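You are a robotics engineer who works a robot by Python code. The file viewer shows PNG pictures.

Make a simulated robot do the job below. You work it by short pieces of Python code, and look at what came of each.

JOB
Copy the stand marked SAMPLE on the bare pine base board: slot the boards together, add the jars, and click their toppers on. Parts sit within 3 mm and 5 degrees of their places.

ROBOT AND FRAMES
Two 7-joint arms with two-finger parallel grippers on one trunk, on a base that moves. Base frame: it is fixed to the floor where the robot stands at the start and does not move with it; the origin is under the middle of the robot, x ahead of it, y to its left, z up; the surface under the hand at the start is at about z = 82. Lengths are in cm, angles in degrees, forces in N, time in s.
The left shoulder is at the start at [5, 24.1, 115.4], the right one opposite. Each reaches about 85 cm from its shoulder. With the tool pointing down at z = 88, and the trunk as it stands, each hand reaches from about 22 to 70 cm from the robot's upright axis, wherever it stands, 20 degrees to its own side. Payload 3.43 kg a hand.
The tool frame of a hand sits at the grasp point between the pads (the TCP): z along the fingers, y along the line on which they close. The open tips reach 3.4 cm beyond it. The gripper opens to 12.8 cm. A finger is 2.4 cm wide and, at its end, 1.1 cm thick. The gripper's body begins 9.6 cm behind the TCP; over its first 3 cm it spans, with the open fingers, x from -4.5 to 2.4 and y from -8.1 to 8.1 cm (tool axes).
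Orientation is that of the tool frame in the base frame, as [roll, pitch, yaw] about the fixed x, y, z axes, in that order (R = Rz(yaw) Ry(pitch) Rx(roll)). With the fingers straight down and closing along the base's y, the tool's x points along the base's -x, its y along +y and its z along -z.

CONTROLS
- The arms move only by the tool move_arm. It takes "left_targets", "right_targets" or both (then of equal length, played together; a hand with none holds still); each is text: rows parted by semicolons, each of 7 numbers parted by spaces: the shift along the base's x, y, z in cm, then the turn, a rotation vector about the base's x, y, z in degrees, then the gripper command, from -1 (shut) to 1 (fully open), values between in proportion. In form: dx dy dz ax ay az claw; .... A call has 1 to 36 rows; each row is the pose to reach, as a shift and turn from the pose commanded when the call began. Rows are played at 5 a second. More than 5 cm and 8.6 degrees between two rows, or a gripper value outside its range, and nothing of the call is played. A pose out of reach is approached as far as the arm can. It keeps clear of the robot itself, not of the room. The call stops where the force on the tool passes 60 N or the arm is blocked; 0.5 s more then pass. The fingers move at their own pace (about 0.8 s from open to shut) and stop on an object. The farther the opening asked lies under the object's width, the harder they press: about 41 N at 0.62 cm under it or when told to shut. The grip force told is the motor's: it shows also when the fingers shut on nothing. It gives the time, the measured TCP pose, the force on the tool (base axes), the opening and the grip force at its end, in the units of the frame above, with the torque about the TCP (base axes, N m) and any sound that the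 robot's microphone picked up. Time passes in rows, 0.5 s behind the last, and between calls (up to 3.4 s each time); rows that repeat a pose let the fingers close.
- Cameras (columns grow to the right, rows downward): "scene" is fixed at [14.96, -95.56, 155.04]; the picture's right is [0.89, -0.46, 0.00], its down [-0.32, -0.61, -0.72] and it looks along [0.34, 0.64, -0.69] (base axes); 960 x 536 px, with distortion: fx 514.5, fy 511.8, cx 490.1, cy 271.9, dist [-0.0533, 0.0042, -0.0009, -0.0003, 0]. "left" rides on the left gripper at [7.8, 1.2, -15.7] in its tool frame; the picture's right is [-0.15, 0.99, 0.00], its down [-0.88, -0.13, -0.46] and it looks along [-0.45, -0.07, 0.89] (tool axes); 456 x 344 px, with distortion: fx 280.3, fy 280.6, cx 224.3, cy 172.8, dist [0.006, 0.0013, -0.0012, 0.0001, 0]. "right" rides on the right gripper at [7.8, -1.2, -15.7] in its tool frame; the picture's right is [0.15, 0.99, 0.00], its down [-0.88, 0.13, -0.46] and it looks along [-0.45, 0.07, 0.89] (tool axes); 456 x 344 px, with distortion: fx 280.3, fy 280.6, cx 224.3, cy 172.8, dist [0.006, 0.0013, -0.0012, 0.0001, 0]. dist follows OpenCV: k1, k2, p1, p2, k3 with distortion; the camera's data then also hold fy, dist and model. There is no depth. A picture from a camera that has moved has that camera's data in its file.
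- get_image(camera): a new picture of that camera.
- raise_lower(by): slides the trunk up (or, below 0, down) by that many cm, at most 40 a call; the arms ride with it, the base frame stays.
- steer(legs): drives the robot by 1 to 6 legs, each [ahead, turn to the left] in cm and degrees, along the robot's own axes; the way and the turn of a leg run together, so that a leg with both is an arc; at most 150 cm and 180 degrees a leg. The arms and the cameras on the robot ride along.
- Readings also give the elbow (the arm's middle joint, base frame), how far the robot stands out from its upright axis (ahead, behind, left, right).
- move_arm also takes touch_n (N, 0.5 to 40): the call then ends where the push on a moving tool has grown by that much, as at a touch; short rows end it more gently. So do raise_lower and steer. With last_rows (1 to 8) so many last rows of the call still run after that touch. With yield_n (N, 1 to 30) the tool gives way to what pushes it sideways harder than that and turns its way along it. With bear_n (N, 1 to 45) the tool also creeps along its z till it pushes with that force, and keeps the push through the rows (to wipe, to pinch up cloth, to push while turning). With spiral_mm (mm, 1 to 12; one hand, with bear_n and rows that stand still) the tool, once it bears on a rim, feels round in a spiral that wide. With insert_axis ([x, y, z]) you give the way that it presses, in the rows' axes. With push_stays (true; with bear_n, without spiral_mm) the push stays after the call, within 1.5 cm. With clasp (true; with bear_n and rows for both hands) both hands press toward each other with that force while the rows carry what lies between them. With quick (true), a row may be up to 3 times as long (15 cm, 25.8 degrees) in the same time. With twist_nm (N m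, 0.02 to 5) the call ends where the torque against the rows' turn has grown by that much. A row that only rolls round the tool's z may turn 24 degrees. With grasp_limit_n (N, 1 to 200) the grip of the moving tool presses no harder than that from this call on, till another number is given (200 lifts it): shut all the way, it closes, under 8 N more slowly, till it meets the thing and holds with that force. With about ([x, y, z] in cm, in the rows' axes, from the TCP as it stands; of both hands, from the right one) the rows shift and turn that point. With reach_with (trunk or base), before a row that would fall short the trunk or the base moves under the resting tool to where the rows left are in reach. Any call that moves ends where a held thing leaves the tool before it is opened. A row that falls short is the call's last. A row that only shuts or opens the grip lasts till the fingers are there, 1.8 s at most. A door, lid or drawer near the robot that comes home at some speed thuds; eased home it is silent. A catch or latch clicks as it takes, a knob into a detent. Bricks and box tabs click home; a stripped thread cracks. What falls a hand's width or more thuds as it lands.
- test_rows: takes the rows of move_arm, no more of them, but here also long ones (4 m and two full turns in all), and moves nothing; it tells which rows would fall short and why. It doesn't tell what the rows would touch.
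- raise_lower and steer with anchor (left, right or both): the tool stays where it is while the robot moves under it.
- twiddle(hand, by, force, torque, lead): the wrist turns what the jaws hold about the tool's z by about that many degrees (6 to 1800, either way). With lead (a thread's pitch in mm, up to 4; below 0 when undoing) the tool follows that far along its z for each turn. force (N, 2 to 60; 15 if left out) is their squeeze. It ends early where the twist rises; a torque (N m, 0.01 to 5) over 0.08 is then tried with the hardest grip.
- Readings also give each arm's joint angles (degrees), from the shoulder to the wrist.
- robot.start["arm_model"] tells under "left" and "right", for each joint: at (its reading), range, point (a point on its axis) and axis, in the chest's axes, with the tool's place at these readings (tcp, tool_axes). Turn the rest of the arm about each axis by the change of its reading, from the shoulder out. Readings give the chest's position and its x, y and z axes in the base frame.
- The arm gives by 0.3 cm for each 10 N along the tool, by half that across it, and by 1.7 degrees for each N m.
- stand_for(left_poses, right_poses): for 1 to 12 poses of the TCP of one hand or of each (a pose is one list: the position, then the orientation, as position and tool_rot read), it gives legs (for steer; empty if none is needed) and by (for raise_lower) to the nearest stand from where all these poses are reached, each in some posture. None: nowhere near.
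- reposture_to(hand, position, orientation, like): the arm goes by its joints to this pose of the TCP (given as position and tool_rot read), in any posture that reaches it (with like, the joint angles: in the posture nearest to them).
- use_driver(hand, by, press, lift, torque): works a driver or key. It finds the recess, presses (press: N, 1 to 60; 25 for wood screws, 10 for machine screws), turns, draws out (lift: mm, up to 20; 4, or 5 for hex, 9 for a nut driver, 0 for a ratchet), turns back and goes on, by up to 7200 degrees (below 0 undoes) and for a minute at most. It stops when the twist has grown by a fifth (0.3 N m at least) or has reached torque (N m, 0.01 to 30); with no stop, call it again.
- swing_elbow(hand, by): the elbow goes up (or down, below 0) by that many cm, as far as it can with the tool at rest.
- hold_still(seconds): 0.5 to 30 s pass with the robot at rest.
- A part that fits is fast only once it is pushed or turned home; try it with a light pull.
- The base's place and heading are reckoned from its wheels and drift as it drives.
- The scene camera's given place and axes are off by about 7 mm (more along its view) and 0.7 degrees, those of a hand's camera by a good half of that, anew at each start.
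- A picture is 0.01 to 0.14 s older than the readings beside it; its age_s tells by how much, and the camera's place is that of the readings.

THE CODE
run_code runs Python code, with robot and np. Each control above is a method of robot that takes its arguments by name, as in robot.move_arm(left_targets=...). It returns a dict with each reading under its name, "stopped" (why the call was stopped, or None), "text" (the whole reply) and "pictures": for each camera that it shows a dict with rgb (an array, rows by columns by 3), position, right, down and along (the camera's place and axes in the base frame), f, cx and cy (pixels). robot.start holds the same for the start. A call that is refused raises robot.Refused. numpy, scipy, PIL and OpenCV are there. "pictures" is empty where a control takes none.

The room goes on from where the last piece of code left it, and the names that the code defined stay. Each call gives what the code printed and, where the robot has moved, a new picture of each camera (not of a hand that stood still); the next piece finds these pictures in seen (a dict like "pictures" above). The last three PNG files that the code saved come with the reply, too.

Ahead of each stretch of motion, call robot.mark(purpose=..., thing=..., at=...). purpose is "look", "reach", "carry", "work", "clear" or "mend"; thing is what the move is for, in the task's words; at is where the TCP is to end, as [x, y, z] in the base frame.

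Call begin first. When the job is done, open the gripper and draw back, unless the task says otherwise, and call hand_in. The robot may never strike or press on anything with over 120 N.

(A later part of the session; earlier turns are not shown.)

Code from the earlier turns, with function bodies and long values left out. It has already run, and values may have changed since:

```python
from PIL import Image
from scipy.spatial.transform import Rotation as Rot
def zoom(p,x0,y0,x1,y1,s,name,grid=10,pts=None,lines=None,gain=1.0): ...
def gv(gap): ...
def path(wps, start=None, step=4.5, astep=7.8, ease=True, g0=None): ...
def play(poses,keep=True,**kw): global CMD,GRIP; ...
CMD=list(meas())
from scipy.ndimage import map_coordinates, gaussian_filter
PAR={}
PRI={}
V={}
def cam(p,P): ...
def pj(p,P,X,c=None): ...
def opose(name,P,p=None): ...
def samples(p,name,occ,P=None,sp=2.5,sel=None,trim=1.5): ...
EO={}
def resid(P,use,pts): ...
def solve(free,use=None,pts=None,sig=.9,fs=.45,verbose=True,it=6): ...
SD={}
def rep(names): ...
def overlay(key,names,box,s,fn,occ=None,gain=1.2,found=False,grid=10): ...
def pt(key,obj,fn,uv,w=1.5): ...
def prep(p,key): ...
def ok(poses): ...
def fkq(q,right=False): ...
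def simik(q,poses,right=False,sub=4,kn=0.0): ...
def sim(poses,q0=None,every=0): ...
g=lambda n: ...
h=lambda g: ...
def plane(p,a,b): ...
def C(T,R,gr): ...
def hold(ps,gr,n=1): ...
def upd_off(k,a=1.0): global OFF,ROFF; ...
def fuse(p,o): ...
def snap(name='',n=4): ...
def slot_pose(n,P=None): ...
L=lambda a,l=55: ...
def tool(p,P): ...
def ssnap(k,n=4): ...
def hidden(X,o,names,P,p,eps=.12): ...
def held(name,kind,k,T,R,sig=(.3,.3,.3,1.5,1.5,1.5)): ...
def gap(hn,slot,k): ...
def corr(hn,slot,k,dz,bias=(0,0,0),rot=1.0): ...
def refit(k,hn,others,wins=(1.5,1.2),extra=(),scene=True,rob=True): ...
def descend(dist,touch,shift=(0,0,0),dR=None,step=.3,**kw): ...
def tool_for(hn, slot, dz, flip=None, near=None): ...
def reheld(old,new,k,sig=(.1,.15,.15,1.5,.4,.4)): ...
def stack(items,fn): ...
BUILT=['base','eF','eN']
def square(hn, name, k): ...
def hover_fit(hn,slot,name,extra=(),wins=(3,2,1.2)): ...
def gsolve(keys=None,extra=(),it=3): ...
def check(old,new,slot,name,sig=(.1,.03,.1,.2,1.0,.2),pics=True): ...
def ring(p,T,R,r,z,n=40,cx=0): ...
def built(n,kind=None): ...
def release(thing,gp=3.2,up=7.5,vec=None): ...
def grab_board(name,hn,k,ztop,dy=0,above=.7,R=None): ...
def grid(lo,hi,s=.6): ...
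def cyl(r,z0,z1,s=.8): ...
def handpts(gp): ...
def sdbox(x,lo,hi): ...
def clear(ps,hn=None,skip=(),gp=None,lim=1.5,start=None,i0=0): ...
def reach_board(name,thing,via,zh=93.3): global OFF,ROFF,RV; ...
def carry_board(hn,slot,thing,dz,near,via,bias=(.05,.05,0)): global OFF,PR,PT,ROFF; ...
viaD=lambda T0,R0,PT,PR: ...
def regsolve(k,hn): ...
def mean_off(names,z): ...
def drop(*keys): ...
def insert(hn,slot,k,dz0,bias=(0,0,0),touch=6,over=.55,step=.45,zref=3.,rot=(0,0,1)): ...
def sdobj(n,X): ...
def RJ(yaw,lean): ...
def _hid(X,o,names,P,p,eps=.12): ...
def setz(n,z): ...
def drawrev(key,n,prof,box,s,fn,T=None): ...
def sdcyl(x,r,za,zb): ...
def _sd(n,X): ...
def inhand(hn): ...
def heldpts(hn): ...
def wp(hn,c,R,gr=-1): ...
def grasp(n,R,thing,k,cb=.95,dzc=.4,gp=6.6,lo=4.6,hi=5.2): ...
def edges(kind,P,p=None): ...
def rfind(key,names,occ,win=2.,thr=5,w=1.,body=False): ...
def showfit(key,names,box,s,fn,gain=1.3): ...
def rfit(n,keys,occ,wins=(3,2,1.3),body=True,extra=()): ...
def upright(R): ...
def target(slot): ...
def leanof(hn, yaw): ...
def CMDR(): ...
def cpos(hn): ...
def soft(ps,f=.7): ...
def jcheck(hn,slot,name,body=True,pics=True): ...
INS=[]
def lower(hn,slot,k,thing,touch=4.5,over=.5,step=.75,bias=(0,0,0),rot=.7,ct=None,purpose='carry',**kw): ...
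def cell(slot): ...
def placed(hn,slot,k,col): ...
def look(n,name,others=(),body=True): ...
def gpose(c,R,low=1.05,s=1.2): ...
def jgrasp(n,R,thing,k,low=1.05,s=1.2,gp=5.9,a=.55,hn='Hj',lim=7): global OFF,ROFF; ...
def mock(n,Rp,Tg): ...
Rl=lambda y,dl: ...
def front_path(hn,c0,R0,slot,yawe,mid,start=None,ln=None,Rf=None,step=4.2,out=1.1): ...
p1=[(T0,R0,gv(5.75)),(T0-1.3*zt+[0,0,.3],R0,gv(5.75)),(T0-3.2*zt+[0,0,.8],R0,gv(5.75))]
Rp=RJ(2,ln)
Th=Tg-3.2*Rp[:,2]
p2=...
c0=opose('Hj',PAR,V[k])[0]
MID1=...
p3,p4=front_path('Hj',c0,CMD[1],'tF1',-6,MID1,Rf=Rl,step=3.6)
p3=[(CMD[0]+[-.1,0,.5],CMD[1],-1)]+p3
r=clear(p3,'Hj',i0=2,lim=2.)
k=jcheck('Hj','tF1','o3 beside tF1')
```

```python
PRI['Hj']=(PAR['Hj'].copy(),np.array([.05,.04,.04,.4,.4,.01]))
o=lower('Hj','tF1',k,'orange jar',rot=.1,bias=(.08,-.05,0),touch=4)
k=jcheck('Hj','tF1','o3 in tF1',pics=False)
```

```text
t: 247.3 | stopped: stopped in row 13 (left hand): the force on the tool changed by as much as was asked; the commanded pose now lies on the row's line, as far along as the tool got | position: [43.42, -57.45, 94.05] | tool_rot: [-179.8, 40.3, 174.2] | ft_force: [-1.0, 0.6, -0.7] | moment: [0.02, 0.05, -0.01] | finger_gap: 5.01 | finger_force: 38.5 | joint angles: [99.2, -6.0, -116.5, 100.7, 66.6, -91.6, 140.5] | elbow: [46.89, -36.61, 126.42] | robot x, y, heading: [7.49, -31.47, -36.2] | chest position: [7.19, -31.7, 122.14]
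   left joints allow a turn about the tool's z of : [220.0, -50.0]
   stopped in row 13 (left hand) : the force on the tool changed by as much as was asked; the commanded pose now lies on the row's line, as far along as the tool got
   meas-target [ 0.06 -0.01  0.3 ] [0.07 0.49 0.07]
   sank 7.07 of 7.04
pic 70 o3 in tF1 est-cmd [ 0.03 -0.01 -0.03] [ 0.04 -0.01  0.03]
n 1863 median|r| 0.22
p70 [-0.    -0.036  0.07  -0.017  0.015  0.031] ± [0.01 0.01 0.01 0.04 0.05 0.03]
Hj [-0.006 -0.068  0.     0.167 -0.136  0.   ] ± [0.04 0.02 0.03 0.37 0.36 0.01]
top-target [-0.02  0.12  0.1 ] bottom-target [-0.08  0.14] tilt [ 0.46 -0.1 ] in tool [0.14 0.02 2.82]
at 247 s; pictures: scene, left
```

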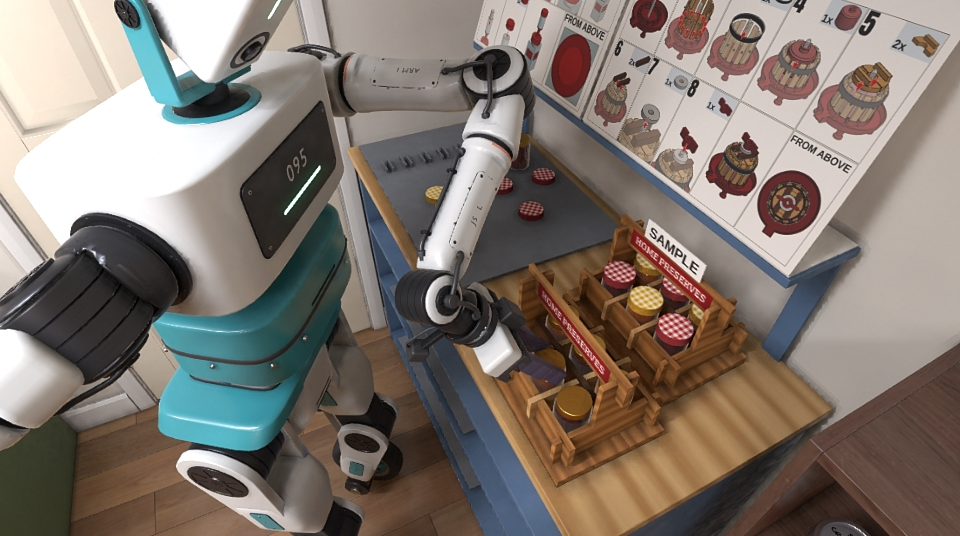

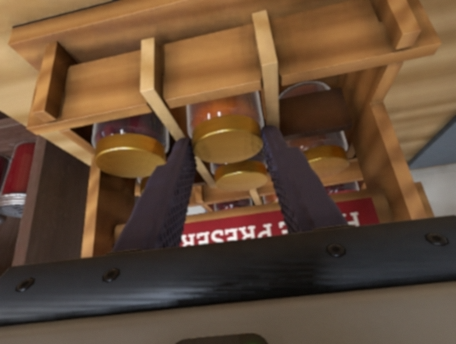

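```python
placed('Hj','tF1',k,'o');PAR['PtF1'][:2]+=[-.06,.02]
T0,R0=CMD;zt=R0[:,2]
p1=[(T0,R0,gv(5.75)),(T0-1.3*zt+[0,0,.3],R0,gv(5.75)),(T0-3.2*zt+[0,0,.8],R0,gv(5.75))]
ln=37;Rp=RJ(3,ln);Tg=gpose(PAR['Jd1'][:3],Rp,1.05,.45);Th=Tg-3.2*Rp[:,2]
p2=path([((40.3,-51,99),RJ(-6,24),gv(5.75)),((42.5,-41,99.5),RJ(-5,8),gv(5.75)),((55,-31,99),RJ(-3,12),gv(6.4)),((64,-13,98),RJ(0,24),gv(6.4)),((68.5,2,97),RJ(3,35),gv(6.4)),C(Th,Rp,gv(6.4))],start=p1[-1][:2],g0=gv(5.75))
clear(p1,lim=1);q=sim(p1+p2,every=3);r=clear(p2,start=p1[-1][:2],lim=2.5)
mock('Jd1',Rp,Tg);c0=PAR['Jd1'][:3]
MID2=[(71,-2,95.2,3,0),(67,-18,95.3,4,2),(61,-31,95.2,6,4),(53,-36.8,96,7,7),(43,-39.6,99,6,9),(40.4,-46.5,99.8,9,7),(41.5,-50.6,99.4,15,2)]
p3,p4=front_path('Hm',c0,Rp,'tF2',20.5,MID2,start=p2[-1][:2],ln=ln)
sim(p3+p4,q0=q);clear(p3[:-1],'Hm',start=p2[-1][:2],i0=3,skip=['Jd1'],lim=2.5);clear(p4,'Hm',start=p4[0][:2],lim=.8);clear(p4[-1:],gp=5.75,start=p4[-1][:2],lim=1)
assert all(v[0]>1.5 for v in r.values()) and ok(p1[-1:]+p2[::2]+p2[-1:]+p3[1::2]+p4)
robot.mark(purpose='clear',thing='orange jar',at=p1[-1][0].tolist());play(p1)
robot.mark(purpose='reach',thing='dark jar',at=Th.tolist());play(soft(p2))
k=look('Jd1','over d1')
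```

```text
CLEAR 3 {('fing', 'dF'): (0.77, 0), ('fing', 'dN'): (0.76, 0), ('fing', 'PtF0'): (0.88, 0), ('fing', 'PtF1'): (0.33, 1)}
   [ 43. -57.  94.] [  99.   -6. -116.  101.   66.  -92.  141.] 0.0 [ 47. -37. 126.]
   [ 41. -56.  98.] [ 103.   -4. -110.  106.   73.  -94.  141.] 0.0 [ 48. -36. 128.]
   [ 41. -45.  99.] [ 104.   24. -103.  126.   84.  -87.  133.] 0.0 [ 55. -23. 129.]
   [ 49. -36.  99.] [ 105.   53. -106.  134.   84.  -85.  112.] 0.0 [ 55.  -8. 127.]
   [ 58. -27.  99.] [ 106.   76. -110.  132.   75.  -85.   91.] 0.0 [ 50.   3. 124.]
   [ 63. -15.  98.] [ 107.  101. -110.  132.   64.  -81.   69.] 0.0 [ 41.  12. 121.]
   [67. -3. 97.] [ 105.  121. -109.  125.   58.  -68.   48.] 0.0 [ 31.  15. 118.]
   [72.  6. 96.] [ 106.  122. -111.  108.   60.  -53.   34.] 0.0 [ 30.  15. 117.]
SIM n 22 err 0.0 margins [63. 16. 31. 10. 76. 20. 31.] end [ 106.  122. -111.  108.   60.  -53.   34.] elbow xmax 56.0 zmin 117.0 maxstep 12.0
CLEAR 19 {('fing', 'eN'): (2.5, 5), ('fing', 'Jd1'): (2.09, 18)}
SIM n 24 err 0.0 margins [61. 19. 26.  7. 74. 14. 13.] end [ 103.   -4. -119.  100.   84.  -93.  159.] elbow xmax 56.0 zmin 117.0 maxstep 11.0
CLEAR 20 {('held', 'Tr1'): (2.21, 3), ('held', 'rF'): (1.19, 19), ('held', 'eN'): (1.46, 19), ('held', 'dN'): (1.17, 19), ('held', 'PtF1'): (1.81, 19)}
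CLEAR 3 {('fing', 'eN'): (0.4, 0), ('fing', 's'): (0.47, 1), ('held', 'eN'): (0.33, 2), ('held', 'rF'): (0.32, 1), ('held', 'dN'): (0.34, 2), ('held', 'k'): (0.35, 2), ('held', 's'): (0.29, 0), ('fing', 'dN'): (0.79, 2), ('fing', 'PtF1'): (0.79, 2), ('held', 'base'): (-0.18, 2)}
CLEAR 1 {('fing', 'eN'): (0.4, 0), ('fing', 'dN'): (0.79, 0), ('fing', 'PtF1'): (0.47, 0)}
TEST 25 every row is in reach
t: 248.8 | stopped: None | position: [41.48, -57.25, 97.19] | tool_rot: [-179.7, 40.4, 174.3] | ft_force: [0.2, -0.5, -0.3] | moment: [0.04, 0.01, 0.05] | finger_gap: 5.71 | finger_force: 0.1 | joint angles: [101.9, -6.7, -111.9, 103.1, 70.2, -95.7, 141.0] | elbow: [46.33, -37.41, 127.75] | robot x, y, heading: [7.49, -31.47, -36.2] | chest position: [7.19, -31.69, 122.15]
   left joints allow a turn about the tool's z of : [290.0, -40.0]
   meas-target [ 0.12 -0.02 -0.1 ] [-0.09 -0.09  0.04]
t: 253.3 | stopped: None | position: [72.53, 5.69, 95.92] | tool_rot: [179.7, 37.0, -177.2] | ft_force: [-0.2, 0.6, -0.1] | moment: [-0.01, 0.02, -0.03] | finger_gap: 6.41 | finger_force: 0.0 | joint angles: [105.2, 121.7, -110.8, 107.7, 59.8, -53.1, 34.5] | elbow: [30.52, 15.35, 117.74] | robot x, y, heading: [7.49, -31.47, -36.2] | chest position: [7.19, -31.64, 122.19]
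   left joints allow a turn about the tool's z of : [360.0, -170.0]
   meas-target [0.05 0.02 0.05] [ 0.24  0.01 -0.02]
pic 71 over d1 est-cmd [0.07 0.03 0.03] [0.31 0.07 0.  ]
n 130 median|r| 0.152
Jd1 [75.842  5.838 90.91  -0.    -0.    -0.   ] ± [0.04 0.02 0.03 0.01 0.01 0.01]
in tool [ 0.37 -0.06  5.97]
at 253 s; pictures: scene, left, a.png
```

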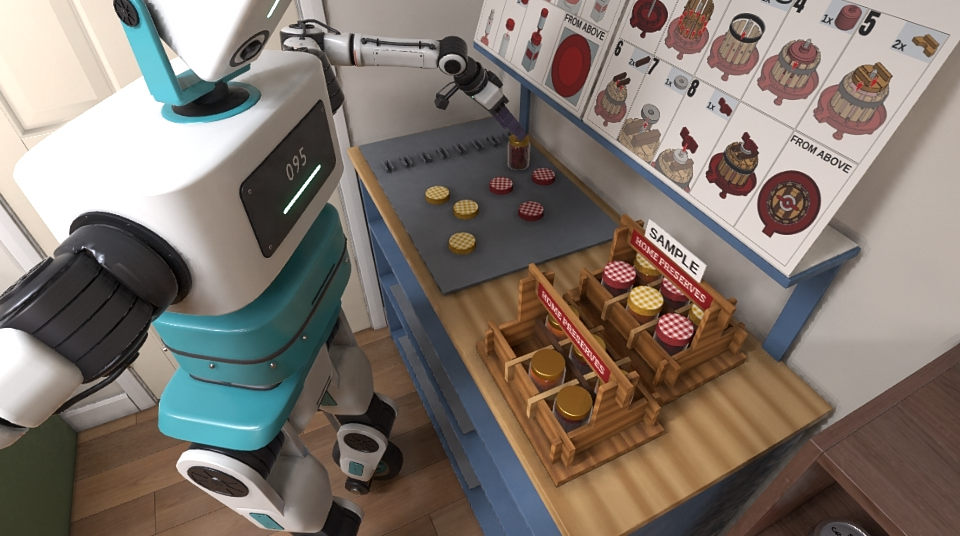

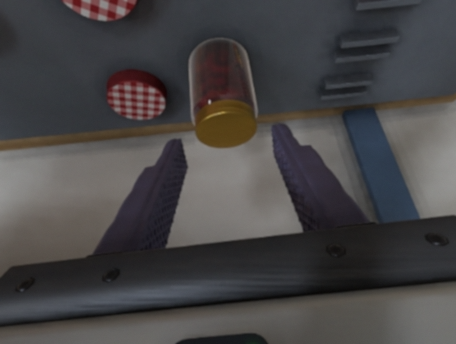

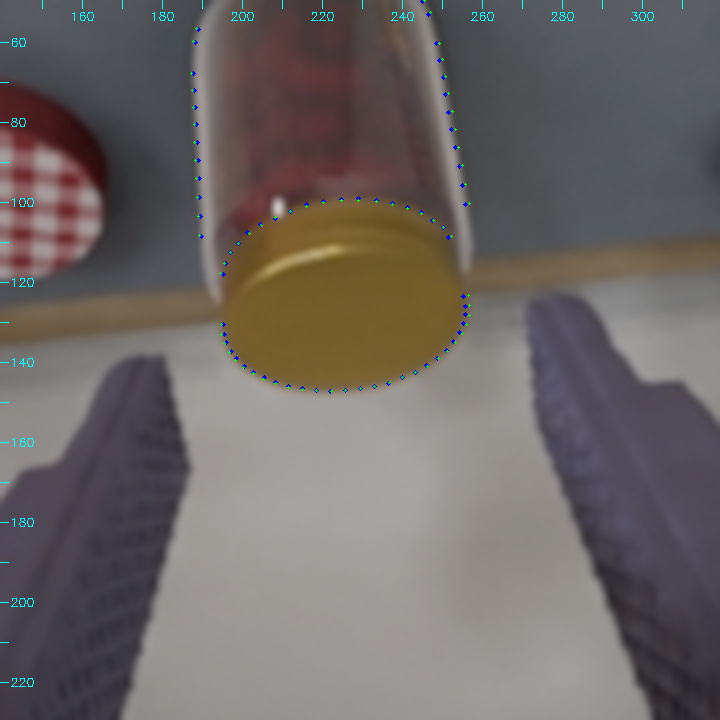

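```python
k71=k
k=jgrasp('Jd1',Rp,'dark jar',k,low=1.05,s=.48,a=.6)
showfit(k,['Hj'],(150,10,310,200),4,'a.png')
```

```text
CLEAR 3 {('fing', 'Jd1'): (0.39, 2)}
t: 256.7 | stopped: None | position: [74.26, 5.72, 93.3] | tool_rot: [179.9, 37.2, -177.0] | ft_force: [-0.3, 0.8, 0.7] | moment: [0.04, -0.02, -0.03] | finger_gap: 5.04 | finger_force: 8.4 | joint angles: [105.9, 118.1, -116.3, 102.8, 58.4, -47.7, 36.4] | elbow: [32.37, 15.09, 117.69] | robot x, y, heading: [7.49, -31.47, -36.2] | chest position: [7.05, -31.67, 122.05]
   left joints allow a turn about the tool's z of : [360.0, -170.0]
   meas-target [ 0.03 -0.02  0.02] [ 0.27 -0.16  0.06]
pic 72 Jd1 closed est-cmd [ 0.   -0.    0.01] [ 0.33 -0.24  0.08]
n 117 median|r| 0.145
Hj [ 0.031 -0.014 -0.009  0.107 -0.211  0.   ] ± [0.06 0.03 0.04 0.38 0.41 0.01]
now at [75.87  5.82 90.9 ] tilt [-0.21 -0.11] in tool [ 0.14 -0.    2.9 ]
at 257 s; pictures: scene, left, a.png
```

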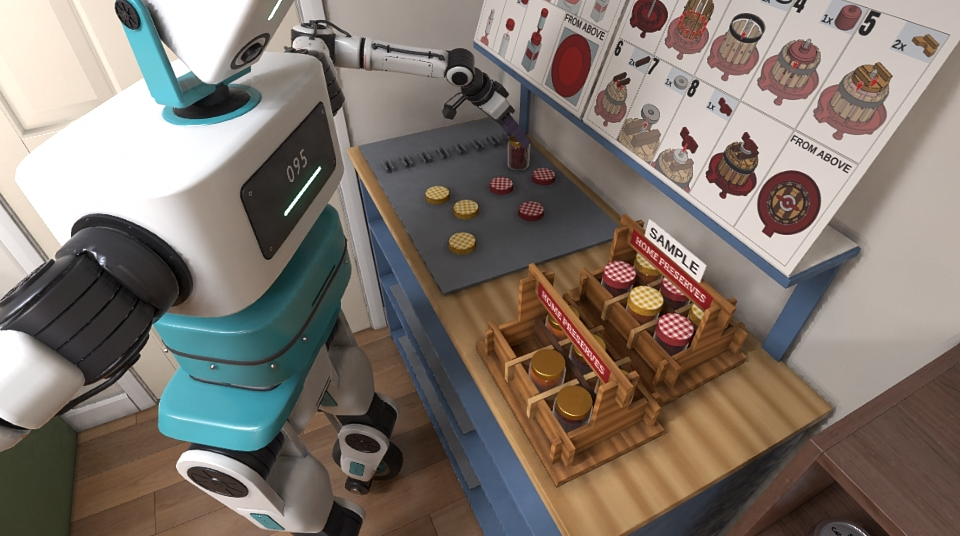

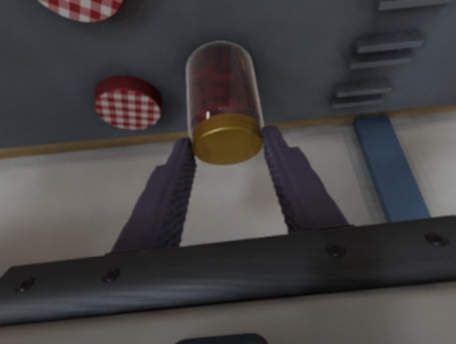

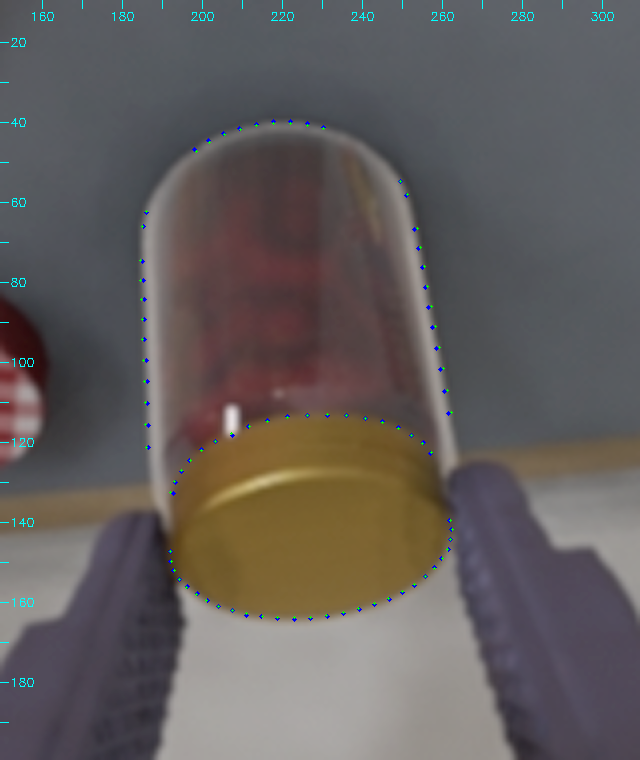

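```python
OFF=np.zeros(3);ROFF=np.zeros(3)
PRI['Hj']=(PAR['Hj'].copy(),np.array([.06,.06,.05,.6,1.,.01]))
c0=opose('Hj',PAR,V[k])[0]
MID2=[(71,-1,95.2,3,0),(67,-18,95.3,4,2),(61,-31,95.2,6,4),(53,-36.8,96,7,7),(43,-39.6,99,6,8),(40.4,-46.5,99.8,10,6),(41.5,-50.6,99.4,16,2)]
p3,p4=front_path('Hj',c0,CMD[1],'tF2',21,MID2,Rf=Rl,step=3.7)
p3=[(CMD[0]+[-.1,0,.5],CMD[1],-1)]+p3
sim(p3+p4);r=clear(p3,'Hj',i0=2,lim=2.);clear(p4,'Hj',start=p4[0][:2],lim=.8)
assert all(v[0]>.6 for v in r.values()) and ok(p3+p4)
robot.mark(purpose='carry',thing='dark jar',at=p3[-1][0].tolist());o=play(soft(p3),grasp_limit_n=40)
k=jcheck('Hj','tF2','d1 beside tF2')
```

```text
SIM n 27 err 0.0 margins [61. 18. 27.  7. 73. 14. 13.] end [ 103.   -5. -119.  100.   85.  -93.  159.] elbow xmax 56.0 zmin 118.0 maxstep 10.0
CLEAR 24 {('held', 'table'): (1.8, 2), ('held', 'rF'): (0.84, 23), ('held', 'eN'): (1.27, 23), ('held', 'dN'): (0.81, 23), ('held', 'PtF1'): (1.06, 23), ('held', 's'): (1.38, 23), ('fing', 'eN'): (1.77, 23), ('fing', 's'): (1.64, 23), ('held', 'k'): (1.66, 23)}
CLEAR 3 {('fing', 'eN'): (0.5, 0), ('fing', 's'): (0.53, 1), ('held', 'eN'): (0.33, 2), ('held', 'rF'): (0.32, 1), ('held', 'dN'): (0.34, 2), ('held', 'k'): (0.35, 2), ('held', 's'): (0.29, 0), ('fing', 'dN'): (0.8, 2), ('fing', 'PtF1'): (0.75, 2), ('held', 'base'): (-0.18, 2)}
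TEST 27 every row is in reach
t: 262.8 | stopped: None | position: [42.82, -51.45, 101.22] | tool_rot: [179.8, 36.8, -159.4] | ft_force: [-0.4, -0.2, -2.9] | moment: [-0.03, 0.04, 0.01] | finger_gap: 4.99 | finger_force: 38.3 | joint angles: [111.2, -3.5, -112.2, 101.9, 92.5, -97.6, 156.4] | elbow: [46.82, -35.38, 132.61] | robot x, y, heading: [7.49, -31.47, -36.2] | chest position: [7.25, -31.73, 122.17]
   left joints allow a turn about the tool's z of : [320.0, -10.0]
   meas-target [ 0.09  0.12 -0.03] [ 0.03  0.3  -0.28]
pic 73 d1 beside tF2 est-cmd [ 0.05  0.09 -0.04] [-0.02  0.27 -0.31]
n 1683 median|r| 0.205
p73 [-0.003  0.006 -0.084 -0.029 -0.024  0.025] ± [0.02 0.01 0.01 0.04 0.06 0.04]
Hj [-0.004  0.005  0.02   0.348 -0.308  0.   ] ± [0.04 0.02 0.03 0.31 0.35 0.01]
top-target [-1.1  -0.41  7.  ] bottom-target [-1.13 -0.38] tilt [ 0.23 -0.22] in tool [0.15 0.02 2.85]
at 263 s; pictures: scene, left, a.png, b.png
```

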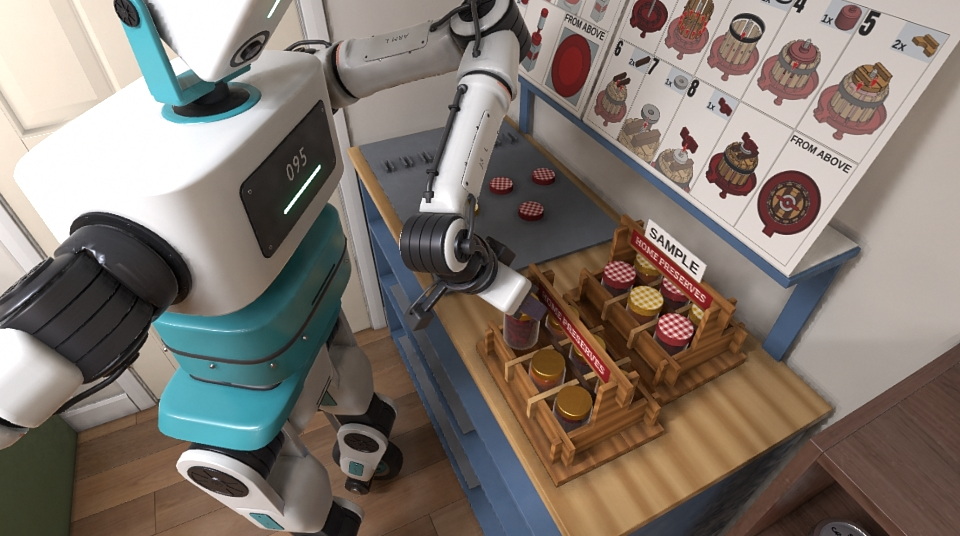

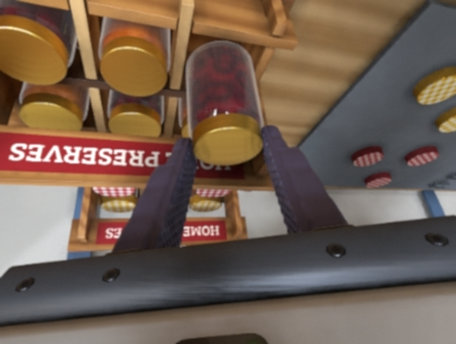

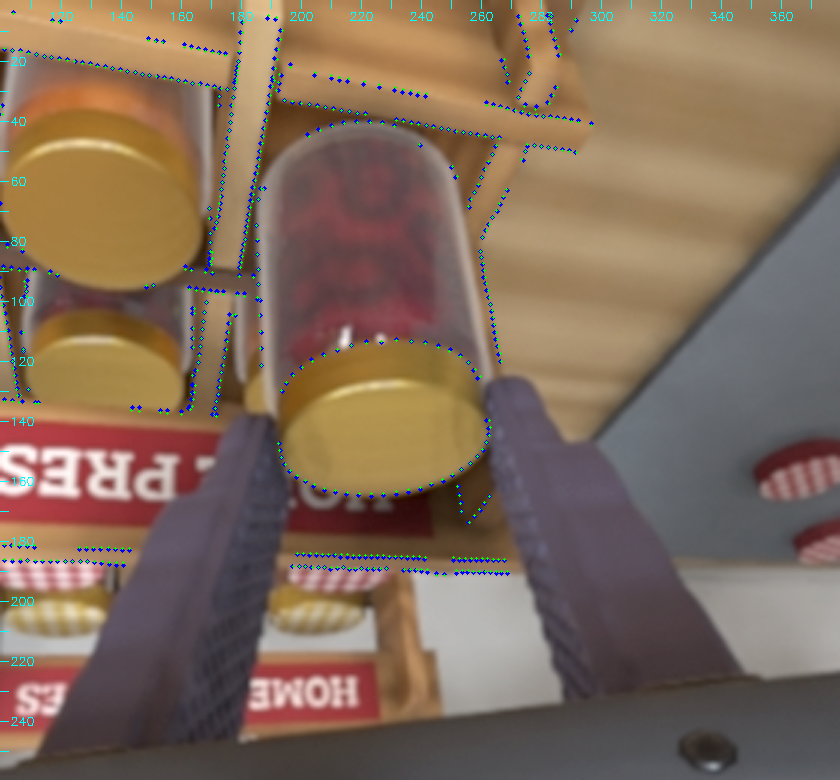

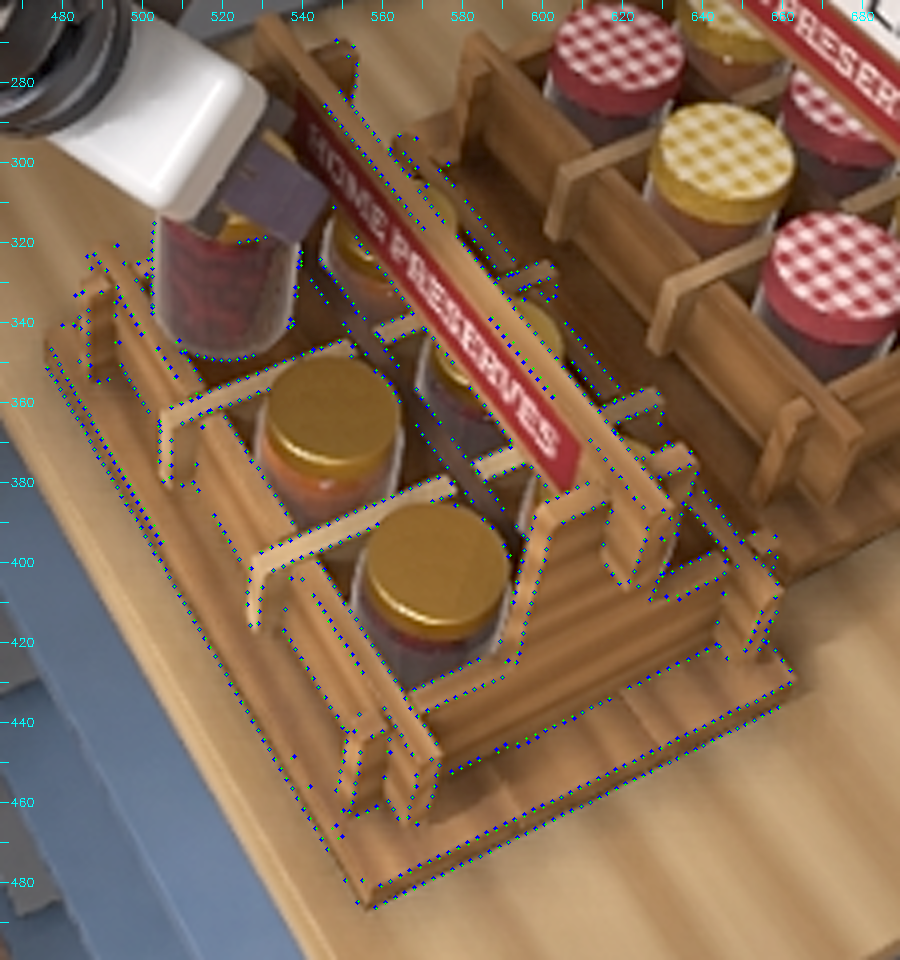

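```python
PRI['Hj']=(PAR['Hj'].copy(),np.array([.05,.04,.04,.4,.4,.01]))
o=lower('Hj','tF2',k,'dark jar',rot=.2,bias=(.0,0,0),touch=4)
k=jcheck('Hj','tF2','d1 in tF2',pics=False)
```

```text
t: 267.3 | stopped: stopped in row 13 (left hand): the force on the tool changed by as much as was asked; the commanded pose now lies on the row's line, as far along as the tool got | position: [43.87, -51.19, 94.07] | tool_rot: [179.8, 37.2, -159.3] | ft_force: [-0.3, 0.3, -2.6] | moment: [-0.05, 0.04, -0.02] | finger_gap: 4.99 | finger_force: 38.3 | joint angles: [103.5, -5.3, -119.8, 99.5, 85.4, -92.3, 159.1] | elbow: [47.07, -36.51, 128.78] | robot x, y, heading: [7.49, -31.47, -36.2] | chest position: [7.12, -31.68, 122.34]
   left joints allow a turn about the tool's z of : [330.0, -20.0]
   stopped in row 13 (left hand) : the force on the tool changed by as much as was asked; the commanded pose now lies on the row's line, as far along as the tool got
   meas-target [ 0.03 -0.02  0.12] [ 0.21 -0.03 -0.18]
   sank 7.15 of 7.0
pic 74 d1 in tF2 est-cmd [0.   0.04 0.  ] [ 0.05  0.01 -0.01]
n 1709 median|r| 0.184
p74 [-0.031 -0.041  0.148 -0.076 -0.061  0.016] ± [0.01 0.01 0.01 0.04 0.05 0.04]
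Hj [-0.005  0.002  0.021  0.328 -0.461  0.   ] ± [0.04 0.02 0.03 0.37 0.36 0.01]
top-target [-0.02 -0.12  0.11] bottom-target [ 0.02 -0.06] tilt [-0.3  -0.43] in tool [0.15 0.01 2.85]
at 267 s; pictures: scene, left
```

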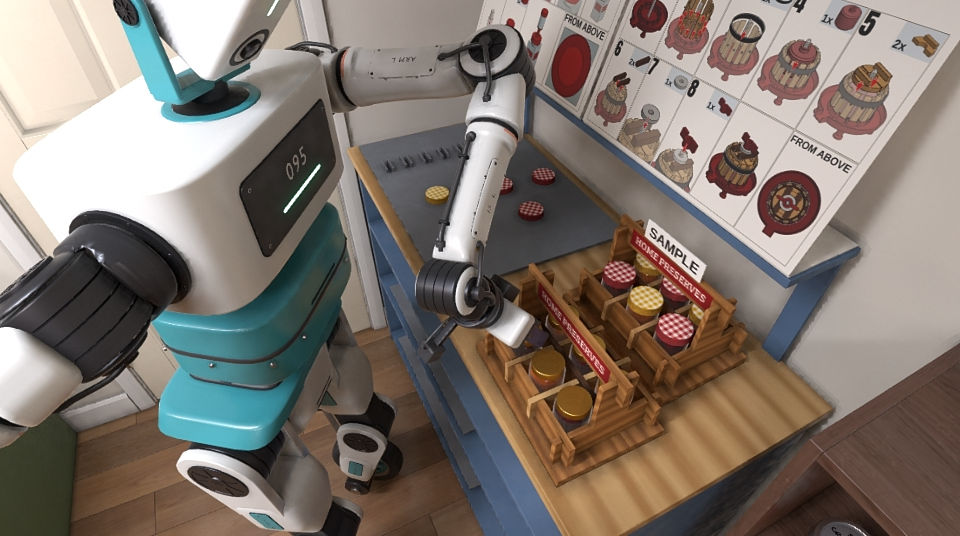

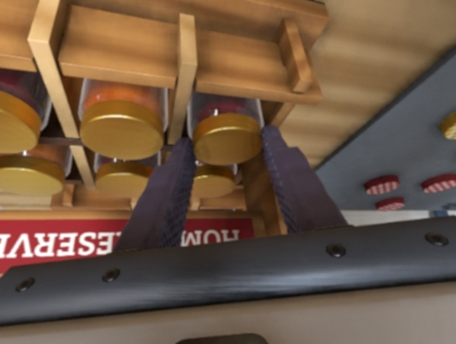

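```python
placed('Hj','tF2',k,'d');PAR['PtF2'][:2]+=[.04,.06]
def rect_top(key,T,R=np.eye(3),n=96,rad=2.75,P=None):
    p=V[key];u=np.linspace(-rad,rad,n);X,Y=np.meshgrid(u,u);Q=np.c_[X.ravel(),Y.ravel(),0*X.ravel()]@R.T+T
    uv=pj(p,PAR,Q,cam(p,PAR));im=np.stack([map_coordinates(p['rgb'][...,c].astype(float),[uv[:,1],uv[:,0]],order=3,mode='nearest') for c in range(3)],-1).reshape(n,n,3);return im,X,Y
def gingham(key,T,R=np.eye(3),mask=None):
    im,X,Y=rect_top(key,T,R);m=np.hypot(X,Y)<2.45
    if mask is not None: m&=mask(X,Y)
    g=im[...,2][m];g=g-g.mean();x,y=X[m],Y[m];best=(0,)
    for per in np.arange(1.0,1.6,.02):
        a=np.radians(np.arange(-45,45,.5))[:,None];c1=(g*np.exp(2j*np.pi/per*(x*np.cos(a)+y*np.sin(a)))).mean(1);c2=(g*np.exp(2j*np.pi/per*(-x*np.sin(a)+y*np.cos(a)))).mean(1)
        s=abs(c1)+abs(c2);i=s.argmax()
        if s[i]>best[0]: best=(s[i],np.degrees(a[i,0]),per,np.degrees(np.angle(c1[i])),np.degrees(np.angle(c2[i])),abs(c1[i])/g.std(),abs(c2[i])/g.std())
    return np.round(best,2),im
for key in('67','68','71','72'): rfind(key,['Tr2'],['Tr2'],win=3)
solve(['Tr2'],use=[(q,'Tr2') for q in('67','68','71','72','s47')])
for key in('67','68','71','72'): rfind(key,['Tr2'],['Tr2'],win=1.5)
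solve(['Tr2'],use=[(q,'Tr2') for q in('67','68','71','72','s47')]);rep(['Tr2'])
ims=[];GA={}
for n,key in(('Ty1','47'),('Ty2','47'),('Ty3','47'),('Tr1','47'),('Tr2','71'),('Tr3','55')):
    b,im=gingham(key,PAR[n][:3]);print(n,b);ims.append(im);GA[n]=b[1]
im2=[]
for n in('StF0','StF1','StF2','StB0','StB1','StB2'):
    T,R=opose(n,PAR);b,im=gingham('s47',T);print(n,b);im2.append(im)
print(PAR['Sbase'],PAR['base'])
Image.fromarray(np.clip(np.vstack([np.hstack(ims),np.hstack(im2)]),0,255).astype(np.uint8)).resize((1152,384)).save('a.png')
```

```text
n 281 median|r| 0.292
n 293 median|r| 0.265
Tr2 [78.425 -2.762 84.359 -0.     0.    -0.   ] ± [0.02 0.01 0.02 0.01 0.01 0.01]
Ty1 [ 29.55   2.5    1.12 -62.81 108.76   0.47   0.34]
Ty2 [ 33.2  -20.     1.1   88.87  91.94   0.5    0.49]
Ty3 [34.   32.    1.1  91.38 93.58  0.49  0.49]
Tr1 [ 31.59 -30.5    1.1   94.77 -79.66   0.5    0.49]
Tr2 [ 26.96 -19.     1.1   86.39  97.36   0.45   0.53]
Tr3 [ 25.51  44.5    1.1  100.29 -86.66   0.45   0.47]
StF0 [ 45.91   0.5    1.1  -81.09 -86.19   0.48   0.5 ]
StF1 [ 32.79   0.5    1.1  -79.16 -81.     0.48   0.51]
StF2 [ 43.77   0.5    1.1  -75.99 -76.65   0.49   0.49]
StB0 [  8.53   4.     1.08 -52.98 -43.1    0.13   0.14]
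StB1 [  18.04    0.      1.02 -116.29  -95.54    0.26    0.1 ]
StB2 [  13.46   -3.5     1.04 -123.07 -141.32    0.2     0.11]
Traceback (most recent call last):
  File "code130", line 25, in <module>
    print(PAR['Sbase'],PAR['base'])
          ~~~^^^^^^^^^
KeyError: 'Sbase'
at 267 s; pictures: none, as the robot has not moved
```

```python
print(opose('Sbase',PAR)[0],Rot.from_matrix(opose('Sbase',PAR)[1]).as_rotvec(degrees=True))
def lidfit(n,keys,occ=None,verbose=True):
    PRI[n]=(PAR[n].copy(),np.array([.2,.2,.08,.01,.01,.01]));occ=occ or BUILT+INS
    for win in(2,1.3):
        for key in keys: rfind(key,[n],occ+HELD.get(key.lstrip('s'),[]),win=win)
        solve([n],use=[(q,n) for q in keys],it=3,verbose=False)
    c,d=cell(n[1:]);print(n,PAR[n][:3].round(2),'±',SD[n][:3].round(2),'off nominal',(PAR[n][:3]-c).round(2),[len(EO.get((q,n),{'I':[]})['I']) for q in keys])
HELD={'73':['Hj'],'74':['Hj']}
for n in INS[:5]: lidfit(n,['73','74','s73','s71']+(['62'] if n in('PtB0','PtB1') else []))
```

```text
[ 70.528 -53.847  83.732] [-0.001  0.001  0.422]
PtB0 [ 52.15 -65.34  91.79] ± [0.06 0.04 0.05] off nominal [-0.03 -0.16  0.04] [18, 19, 5, 5, 13]
PtB1 [ 52.44 -57.86  91.76] ± [0.03 0.03 0.03] off nominal [0.09 0.04 0.02] [30, 15, 26, 26, 18]
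PtB2 [ 52.43 -50.66  91.76] ± [0.08 0.06 0.07] off nominal [-0.11 -0.03  0.01] [6, 11, 13, 14]
PtF0 [ 44.86 -65.08  91.78] ± [0.03 0.02 0.03] off nominal [-0.05 -0.07  0.03] [33, 16, 40, 44]
PtF1 [ 45.08 -57.68  91.83] ± [0.04 0.02 0.04] off nominal [-0.02  0.04  0.08] [38, 35, 17, 18]
at 267 s; pictures: none, as the robot has not moved
```

```python
PAR['jh'][:]=8.03
OFF=np.zeros(3);ROFF=np.zeros(3)
T0,R0=CMD;zt=R0[:,2]
p1=[(T0+[0,0,-.06],R0,gv(5.75)),(T0-1.3*zt+[0,0,.3],R0,gv(5.75)),(T0-3.2*zt+[0,0,.8],R0,gv(5.75))]
YS=-1.43
def pickyaw(n,yp,near):
    y=yp-(YS-GA[n]);return y+90*round((near-y)/90)
for ln in(10,14):
    yp=-23;y0=pickyaw('Tr3',yp,20);Rp=RJ(y0,ln);Tg=gpose(PAR['Tr3'][:3],Rp,1.2,1.0);Th=Tg-3.4*Rp[:,2]
    p2=path([((40.5,-47.5,98.5),RJ(16,24),gv(5.75)),((43,-39.5,98),RJ(14,10),gv(5.75)),((55,-29,95),RJ(17,8),gv(7)),((64.5,-16.5,91.5),Rp,gv(7)),C(Th,Rp,gv(7))],start=p1[-1][:2],g0=gv(5.75))
    print(y0);clear(p1,lim=1);q=sim(p1+p2,every=3);r=clear(p2+[(Tg,Rp,gv(7))],start=p1[-1][:2],lim=3)
    mock('Tr3',Rp,Tg);c0=PAR['Tr3'][:3];ct=PAR['PtF0'][:3]+[0,0,.38];Rq=RJ(yp,ln)
    p3=path([wp('Hm',c0,Rp),wp('Hm',c0+[-1,-.5,3],Rp),wp('Hm',(56,-29,92.5),RJ(12,ln)),wp('Hm',(43,-40,95.2),RJ(0,ln)),wp('Hm',(40.5,-48,95.3),RJ(-8,ln)),wp('Hm',(41.8,-59,95.2),RJ(-20,ln)),wp('Hm',ct+[-.9,.4,2.4],Rq)],start=p2[-1][:2])
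    p4=[wp('Hm',ct+[0,0,z],Rq) for z in(2,1,0)]
    sim(p3+p4,q0=q);clear(p3,'Hm',start=p2[-1][:2],i0=3,skip=['Tr3'],lim=2);clear(p4,'Hm',start=p4[0][:2],lim=1,gp=5.6);clear(p4[-1:],gp=6.05,start=p4[-1][:2],lim=1)
```

```text
22.93
CLEAR 3 {('fing', 'eN'): (0.48, 0), ('fing', 'dN'): (0.66, 0), ('fing', 'PtF1'): (0.35, 0), ('fing', 'PtF2'): (0.28, 1)}
   [ 44. -51.  94.] [ 103.   -5. -120.   99.   85.  -93.  159.] 0.0 [ 47. -37. 128.]
   [ 41. -51.  98.] [ 108.   -3. -113.  104.   90.  -94.  159.] 0.0 [ 47. -36. 131.]
   [ 42. -41.  98.] [ 109.   30. -111.  130.   89.  -81.  148.] 0.0 [ 55. -20. 131.]
   [ 52. -32.  96.] [ 110.   58. -120.  131.   83.  -79.  124.] 0.0 [ 54.  -5. 128.]
   [ 60. -22.  93.] [ 111.   79. -125.  123.   76.  -78.  102.] 0.0 [ 49.   5. 124.]
   [ 67. -14.  90.] [ 107.   86. -125.  108.   75.  -72.   85.] 0.0 [ 47.   7. 122.]
SIM n 16 err 0.0 margins [59. 16. 22. 10. 74. 19. 13.] end [ 107.   86. -125.  108.   75.  -72.   85.] elbow xmax 56.0 zmin 122.0 maxstep 14.0
CLEAR 14 {('fing', 'eN'): (1.59, 3), ('fing', 's'): (2.46, 0), ('fing', 'PtF1'): (2.3, 0), ('fing', 'PtF2'): (2.64, 0), ('fing', 'Tr3'): (0.69, 13), ('fing', 'table'): (0.4, 13)}
SIM n 20 err 0.0 margins [62. 22. 21.  9. 74. 34. 40.] end [  95.   -1. -105.   76.   89.  -76.   90.] elbow xmax 56.0 zmin 122.0 maxstep 12.0
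CLEAR 17 {('held', 'PtF2'): (1.93, 13), ('held', 'PtF1'): (1.43, 15), ('held', 'PtF0'): (1.18, 16), ('fing', 'PtF1'): (1.65, 16), ('fing', 'PtF0'): (1.7, 16), ('held', 'eF'): (1.05, 16), ('held', 's'): (1.66, 16), ('fing', 'eF'): (1.52, 16), ('fing', 's'): (1.87, 16)}
CLEAR 3 {('fing', 'eF'): (0.58, 0), ('fing', 's'): (0.93, 0), ('held', 'eF'): (0.37, 0), ('held', 'PtF0'): (-0.61, 2), ('fing', 'PtF0'): (0.26, 2), ('fing', 'PtF1'): (0.82, 2), ('held', 'rF'): (0.72, 2), ('held', 'dF'): (0.75, 2), ('held', 'k'): (0.86, 2)}
CLEAR 1 {('fing', 'eF'): (0.66, 0), ('fing', 's'): (0.99, 0), ('fing', 'PtF0'): (0.49, 0), ('fing', 'PtF1'): (0.62, 0)}
22.93
CLEAR 3 {('fing', 'eN'): (0.48, 0), ('fing', 'dN'): (0.66, 0), ('fing', 'PtF1'): (0.35, 0), ('fing', 'PtF2'): (0.28, 1)}
   [ 44. -51.  94.] [ 103.   -5. -120.   99.   85.  -93.  159.] 0.0 [ 47. -37. 128.]
   [ 41. -51.  98.] [ 108.   -3. -113.  104.   90.  -94.  159.] 0.0 [ 47. -36. 131.]
   [ 42. -41.  98.] [ 109.   30. -111.  130.   89.  -81.  148.] 0.0 [ 55. -20. 131.]
   [ 51. -32.  96.] [ 110.   58. -120.  131.   83.  -79.  124.] 0.0 [ 54.  -5. 128.]
   [ 60. -22.  93.] [ 111.   78. -125.  125.   74.  -78.  104.] 0.0 [ 50.   4. 124.]
   [ 67. -15.  90.] [ 107.   87. -126.  113.   69.  -72.   90.] 0.0 [ 47.   8. 122.]
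SIM n 16 err 0.0 margins [59. 16. 21. 10. 74. 19. 13.] end [ 107.   87. -126.  113.   69.  -72.   90.] elbow xmax 56.0 zmin 122.0 maxstep 14.0
CLEAR 14 {('fing', 'eN'): (1.56, 3), ('fing', 's'): (2.46, 0), ('fing', 'PtF1'): (2.3, 0), ('fing', 'PtF2'): (2.64, 0), ('fing', 'Tr3'): (0.69, 13), ('fing', 'table'): (0.4, 13)}
SIM n 20 err 0.0 margins [63. 22. 20.  7. 79. 31. 35.] end [  95.   -1. -105.   79.   84.  -77.   95.] elbow xmax 56.0 zmin 122.0 maxstep 11.0
CLEAR 17 {('held', 'PtF2'): (1.93, 13), ('held', 'PtF1'): (1.43, 15), ('held', 'PtF0'): (1.18, 16), ('fing', 'PtF1'): (1.65, 16), ('fing', 'PtF0'): (1.7, 16), ('held', 'eF'): (1.05, 16), ('held', 's'): (1.66, 16), ('fing', 'eF'): (1.55, 16), ('fing', 's'): (1.95, 16)}
CLEAR 3 {('fing', 'eF'): (0.61, 0), ('held', 'eF'): (0.37, 0), ('held', 'PtF0'): (-0.61, 2), ('fing', 'PtF0'): (0.26, 2), ('fing', 'PtF1'): (0.79, 2), ('held', 'rF'): (0.72, 2), ('held', 'dF'): (0.75, 2), ('held', 'k'): (0.86, 2)}
CLEAR 1 {('fing', 'eF'): (0.7, 0), ('fing', 'PtF0'): (0.49, 0), ('fing', 'PtF1'): (0.59, 0)}
at 267 s; pictures: none, as the robot has not moved
```

```python
ln=10;Rp=RJ(y0,ln);Tg=gpose(PAR['Tr3'][:3],Rp,1.2,1.0);Th=Tg-3.4*Rp[:,2]
p2=path([((40,-47.5,98.5),RJ(16,23),gv(5.75)),((42.6,-39,98),RJ(14,9),gv(5.75)),((55,-29,95),RJ(17,8),gv(7)),((64.5,-16.5,91.5),Rp,gv(7)),C(Th,Rp,gv(7))],start=p1[-1][:2],g0=gv(5.75))
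sim(p1+p2);r=clear(p2,start=p1[-1][:2],lim=3);assert all(v[0]>1.5 for v in r.values()) and ok(p1+p2)
robot.mark(purpose='clear',thing='dark jar',at=p1[-1][0].tolist());play(p1)
robot.mark(purpose='reach',thing='red topper',at=Th.tolist());play(soft(p2))
k=look('Tr3','over r3');print(gingham(k,PAR['Tr3'][:3])[0])
for n in INS[3:]: lidfit(n,['s'+k,'s71']+(['73','74'] if n!='PtF2' else []))
zoom(V['s'+k],465,250,760,500,4,'b.png',grid=0)
```

```text
SIM n 16 err 0.0 margins [59. 16. 22. 10. 73. 19. 13.] end [ 107.   86. -125.  108.   75.  -72.   85.] elbow xmax 56.0 zmin 122.0 maxstep 14.0
CLEAR 13 {('fing', 'eN'): (2.07, 3), ('fing', 's'): (2.52, 0), ('fing', 'PtF1'): (2.29, 0), ('fing', 'PtF2'): (2.66, 0), ('fing', 'Tr3'): (2.38, 12)}
TEST 16 every row is in reach
t: 268.9 | stopped: None | position: [41.96, -51.73, 97.57] | tool_rot: [179.8, 37.2, -159.3] | ft_force: [0.3, 0.0, -0.1] | moment: [0.01, 0.02, -0.01] | finger_gap: 5.72 | finger_force: 0.0 | joint angles: [106.5, -6.3, -115.1, 100.1, 89.2, -96.0, 159.0] | elbow: [46.28, -36.59, 130.4] | robot x, y, heading: [7.49, -31.47, -36.2] | chest position: [7.12, -31.67, 122.34]
   left joints allow a turn about the tool's z of : [330.0, -10.0]
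   meas-target [-0.1   0.15  0.15] [0. 0. 0.]
t: 272.0 | stopped: None | position: [67.05, -14.25, 90.09] | tool_rot: [179.9, 9.7, -157.2] | ft_force: [-0.7, 0.3, 0.4] | moment: [0.01, 0.02, 0.02] | finger_gap: 7.01 | finger_force: 0.0 | joint angles: [103.4, 86.4, -120.9, 108.2, 75.1, -72.0, 84.2] | elbow: [46.65, 7.29, 122.15] | robot x, y, heading: [7.49, -31.47, -36.2] | chest position: [7.11, -31.66, 122.35]
   left joints allow a turn about the tool's z of : [250.0, -80.0]
   meas-target [-0.12  0.2  -0.01] [-0.03  0.31 -0.11]
pic 75 over r3 est-cmd [-0.13  0.21 -0.01] [-0.01  0.34 -0.11]
n 102 median|r| 0.328
Tr3 [ 68.034 -14.05   84.392  -0.      0.      0.   ] ± [0.03 0.02 0.03 0.01 0.01 0.01]
in tool [-0.02 -0.22  5.78]
[ 30.55  44.5    1.1   93.65 -97.63   0.49   0.5 ]
PtF0 [ 44.86 -65.08  91.78] ± [0.03 0.02 0.03] off nominal [-0.06 -0.07 -0.05] [45, 44, 33, 16]
PtF1 [ 45.05 -57.68  91.86] ± [0.04 0.02 0.03] off nominal [-0.05  0.05  0.04] [23, 18, 38, 39]
PtF2 [ 45.39 -50.55  91.75] ± [0.06 0.07 0.08] off nominal [ 0.11 -0.1  -0.08] [45, 0]
at 272 s; pictures: scene, left, a.png, b.png
```

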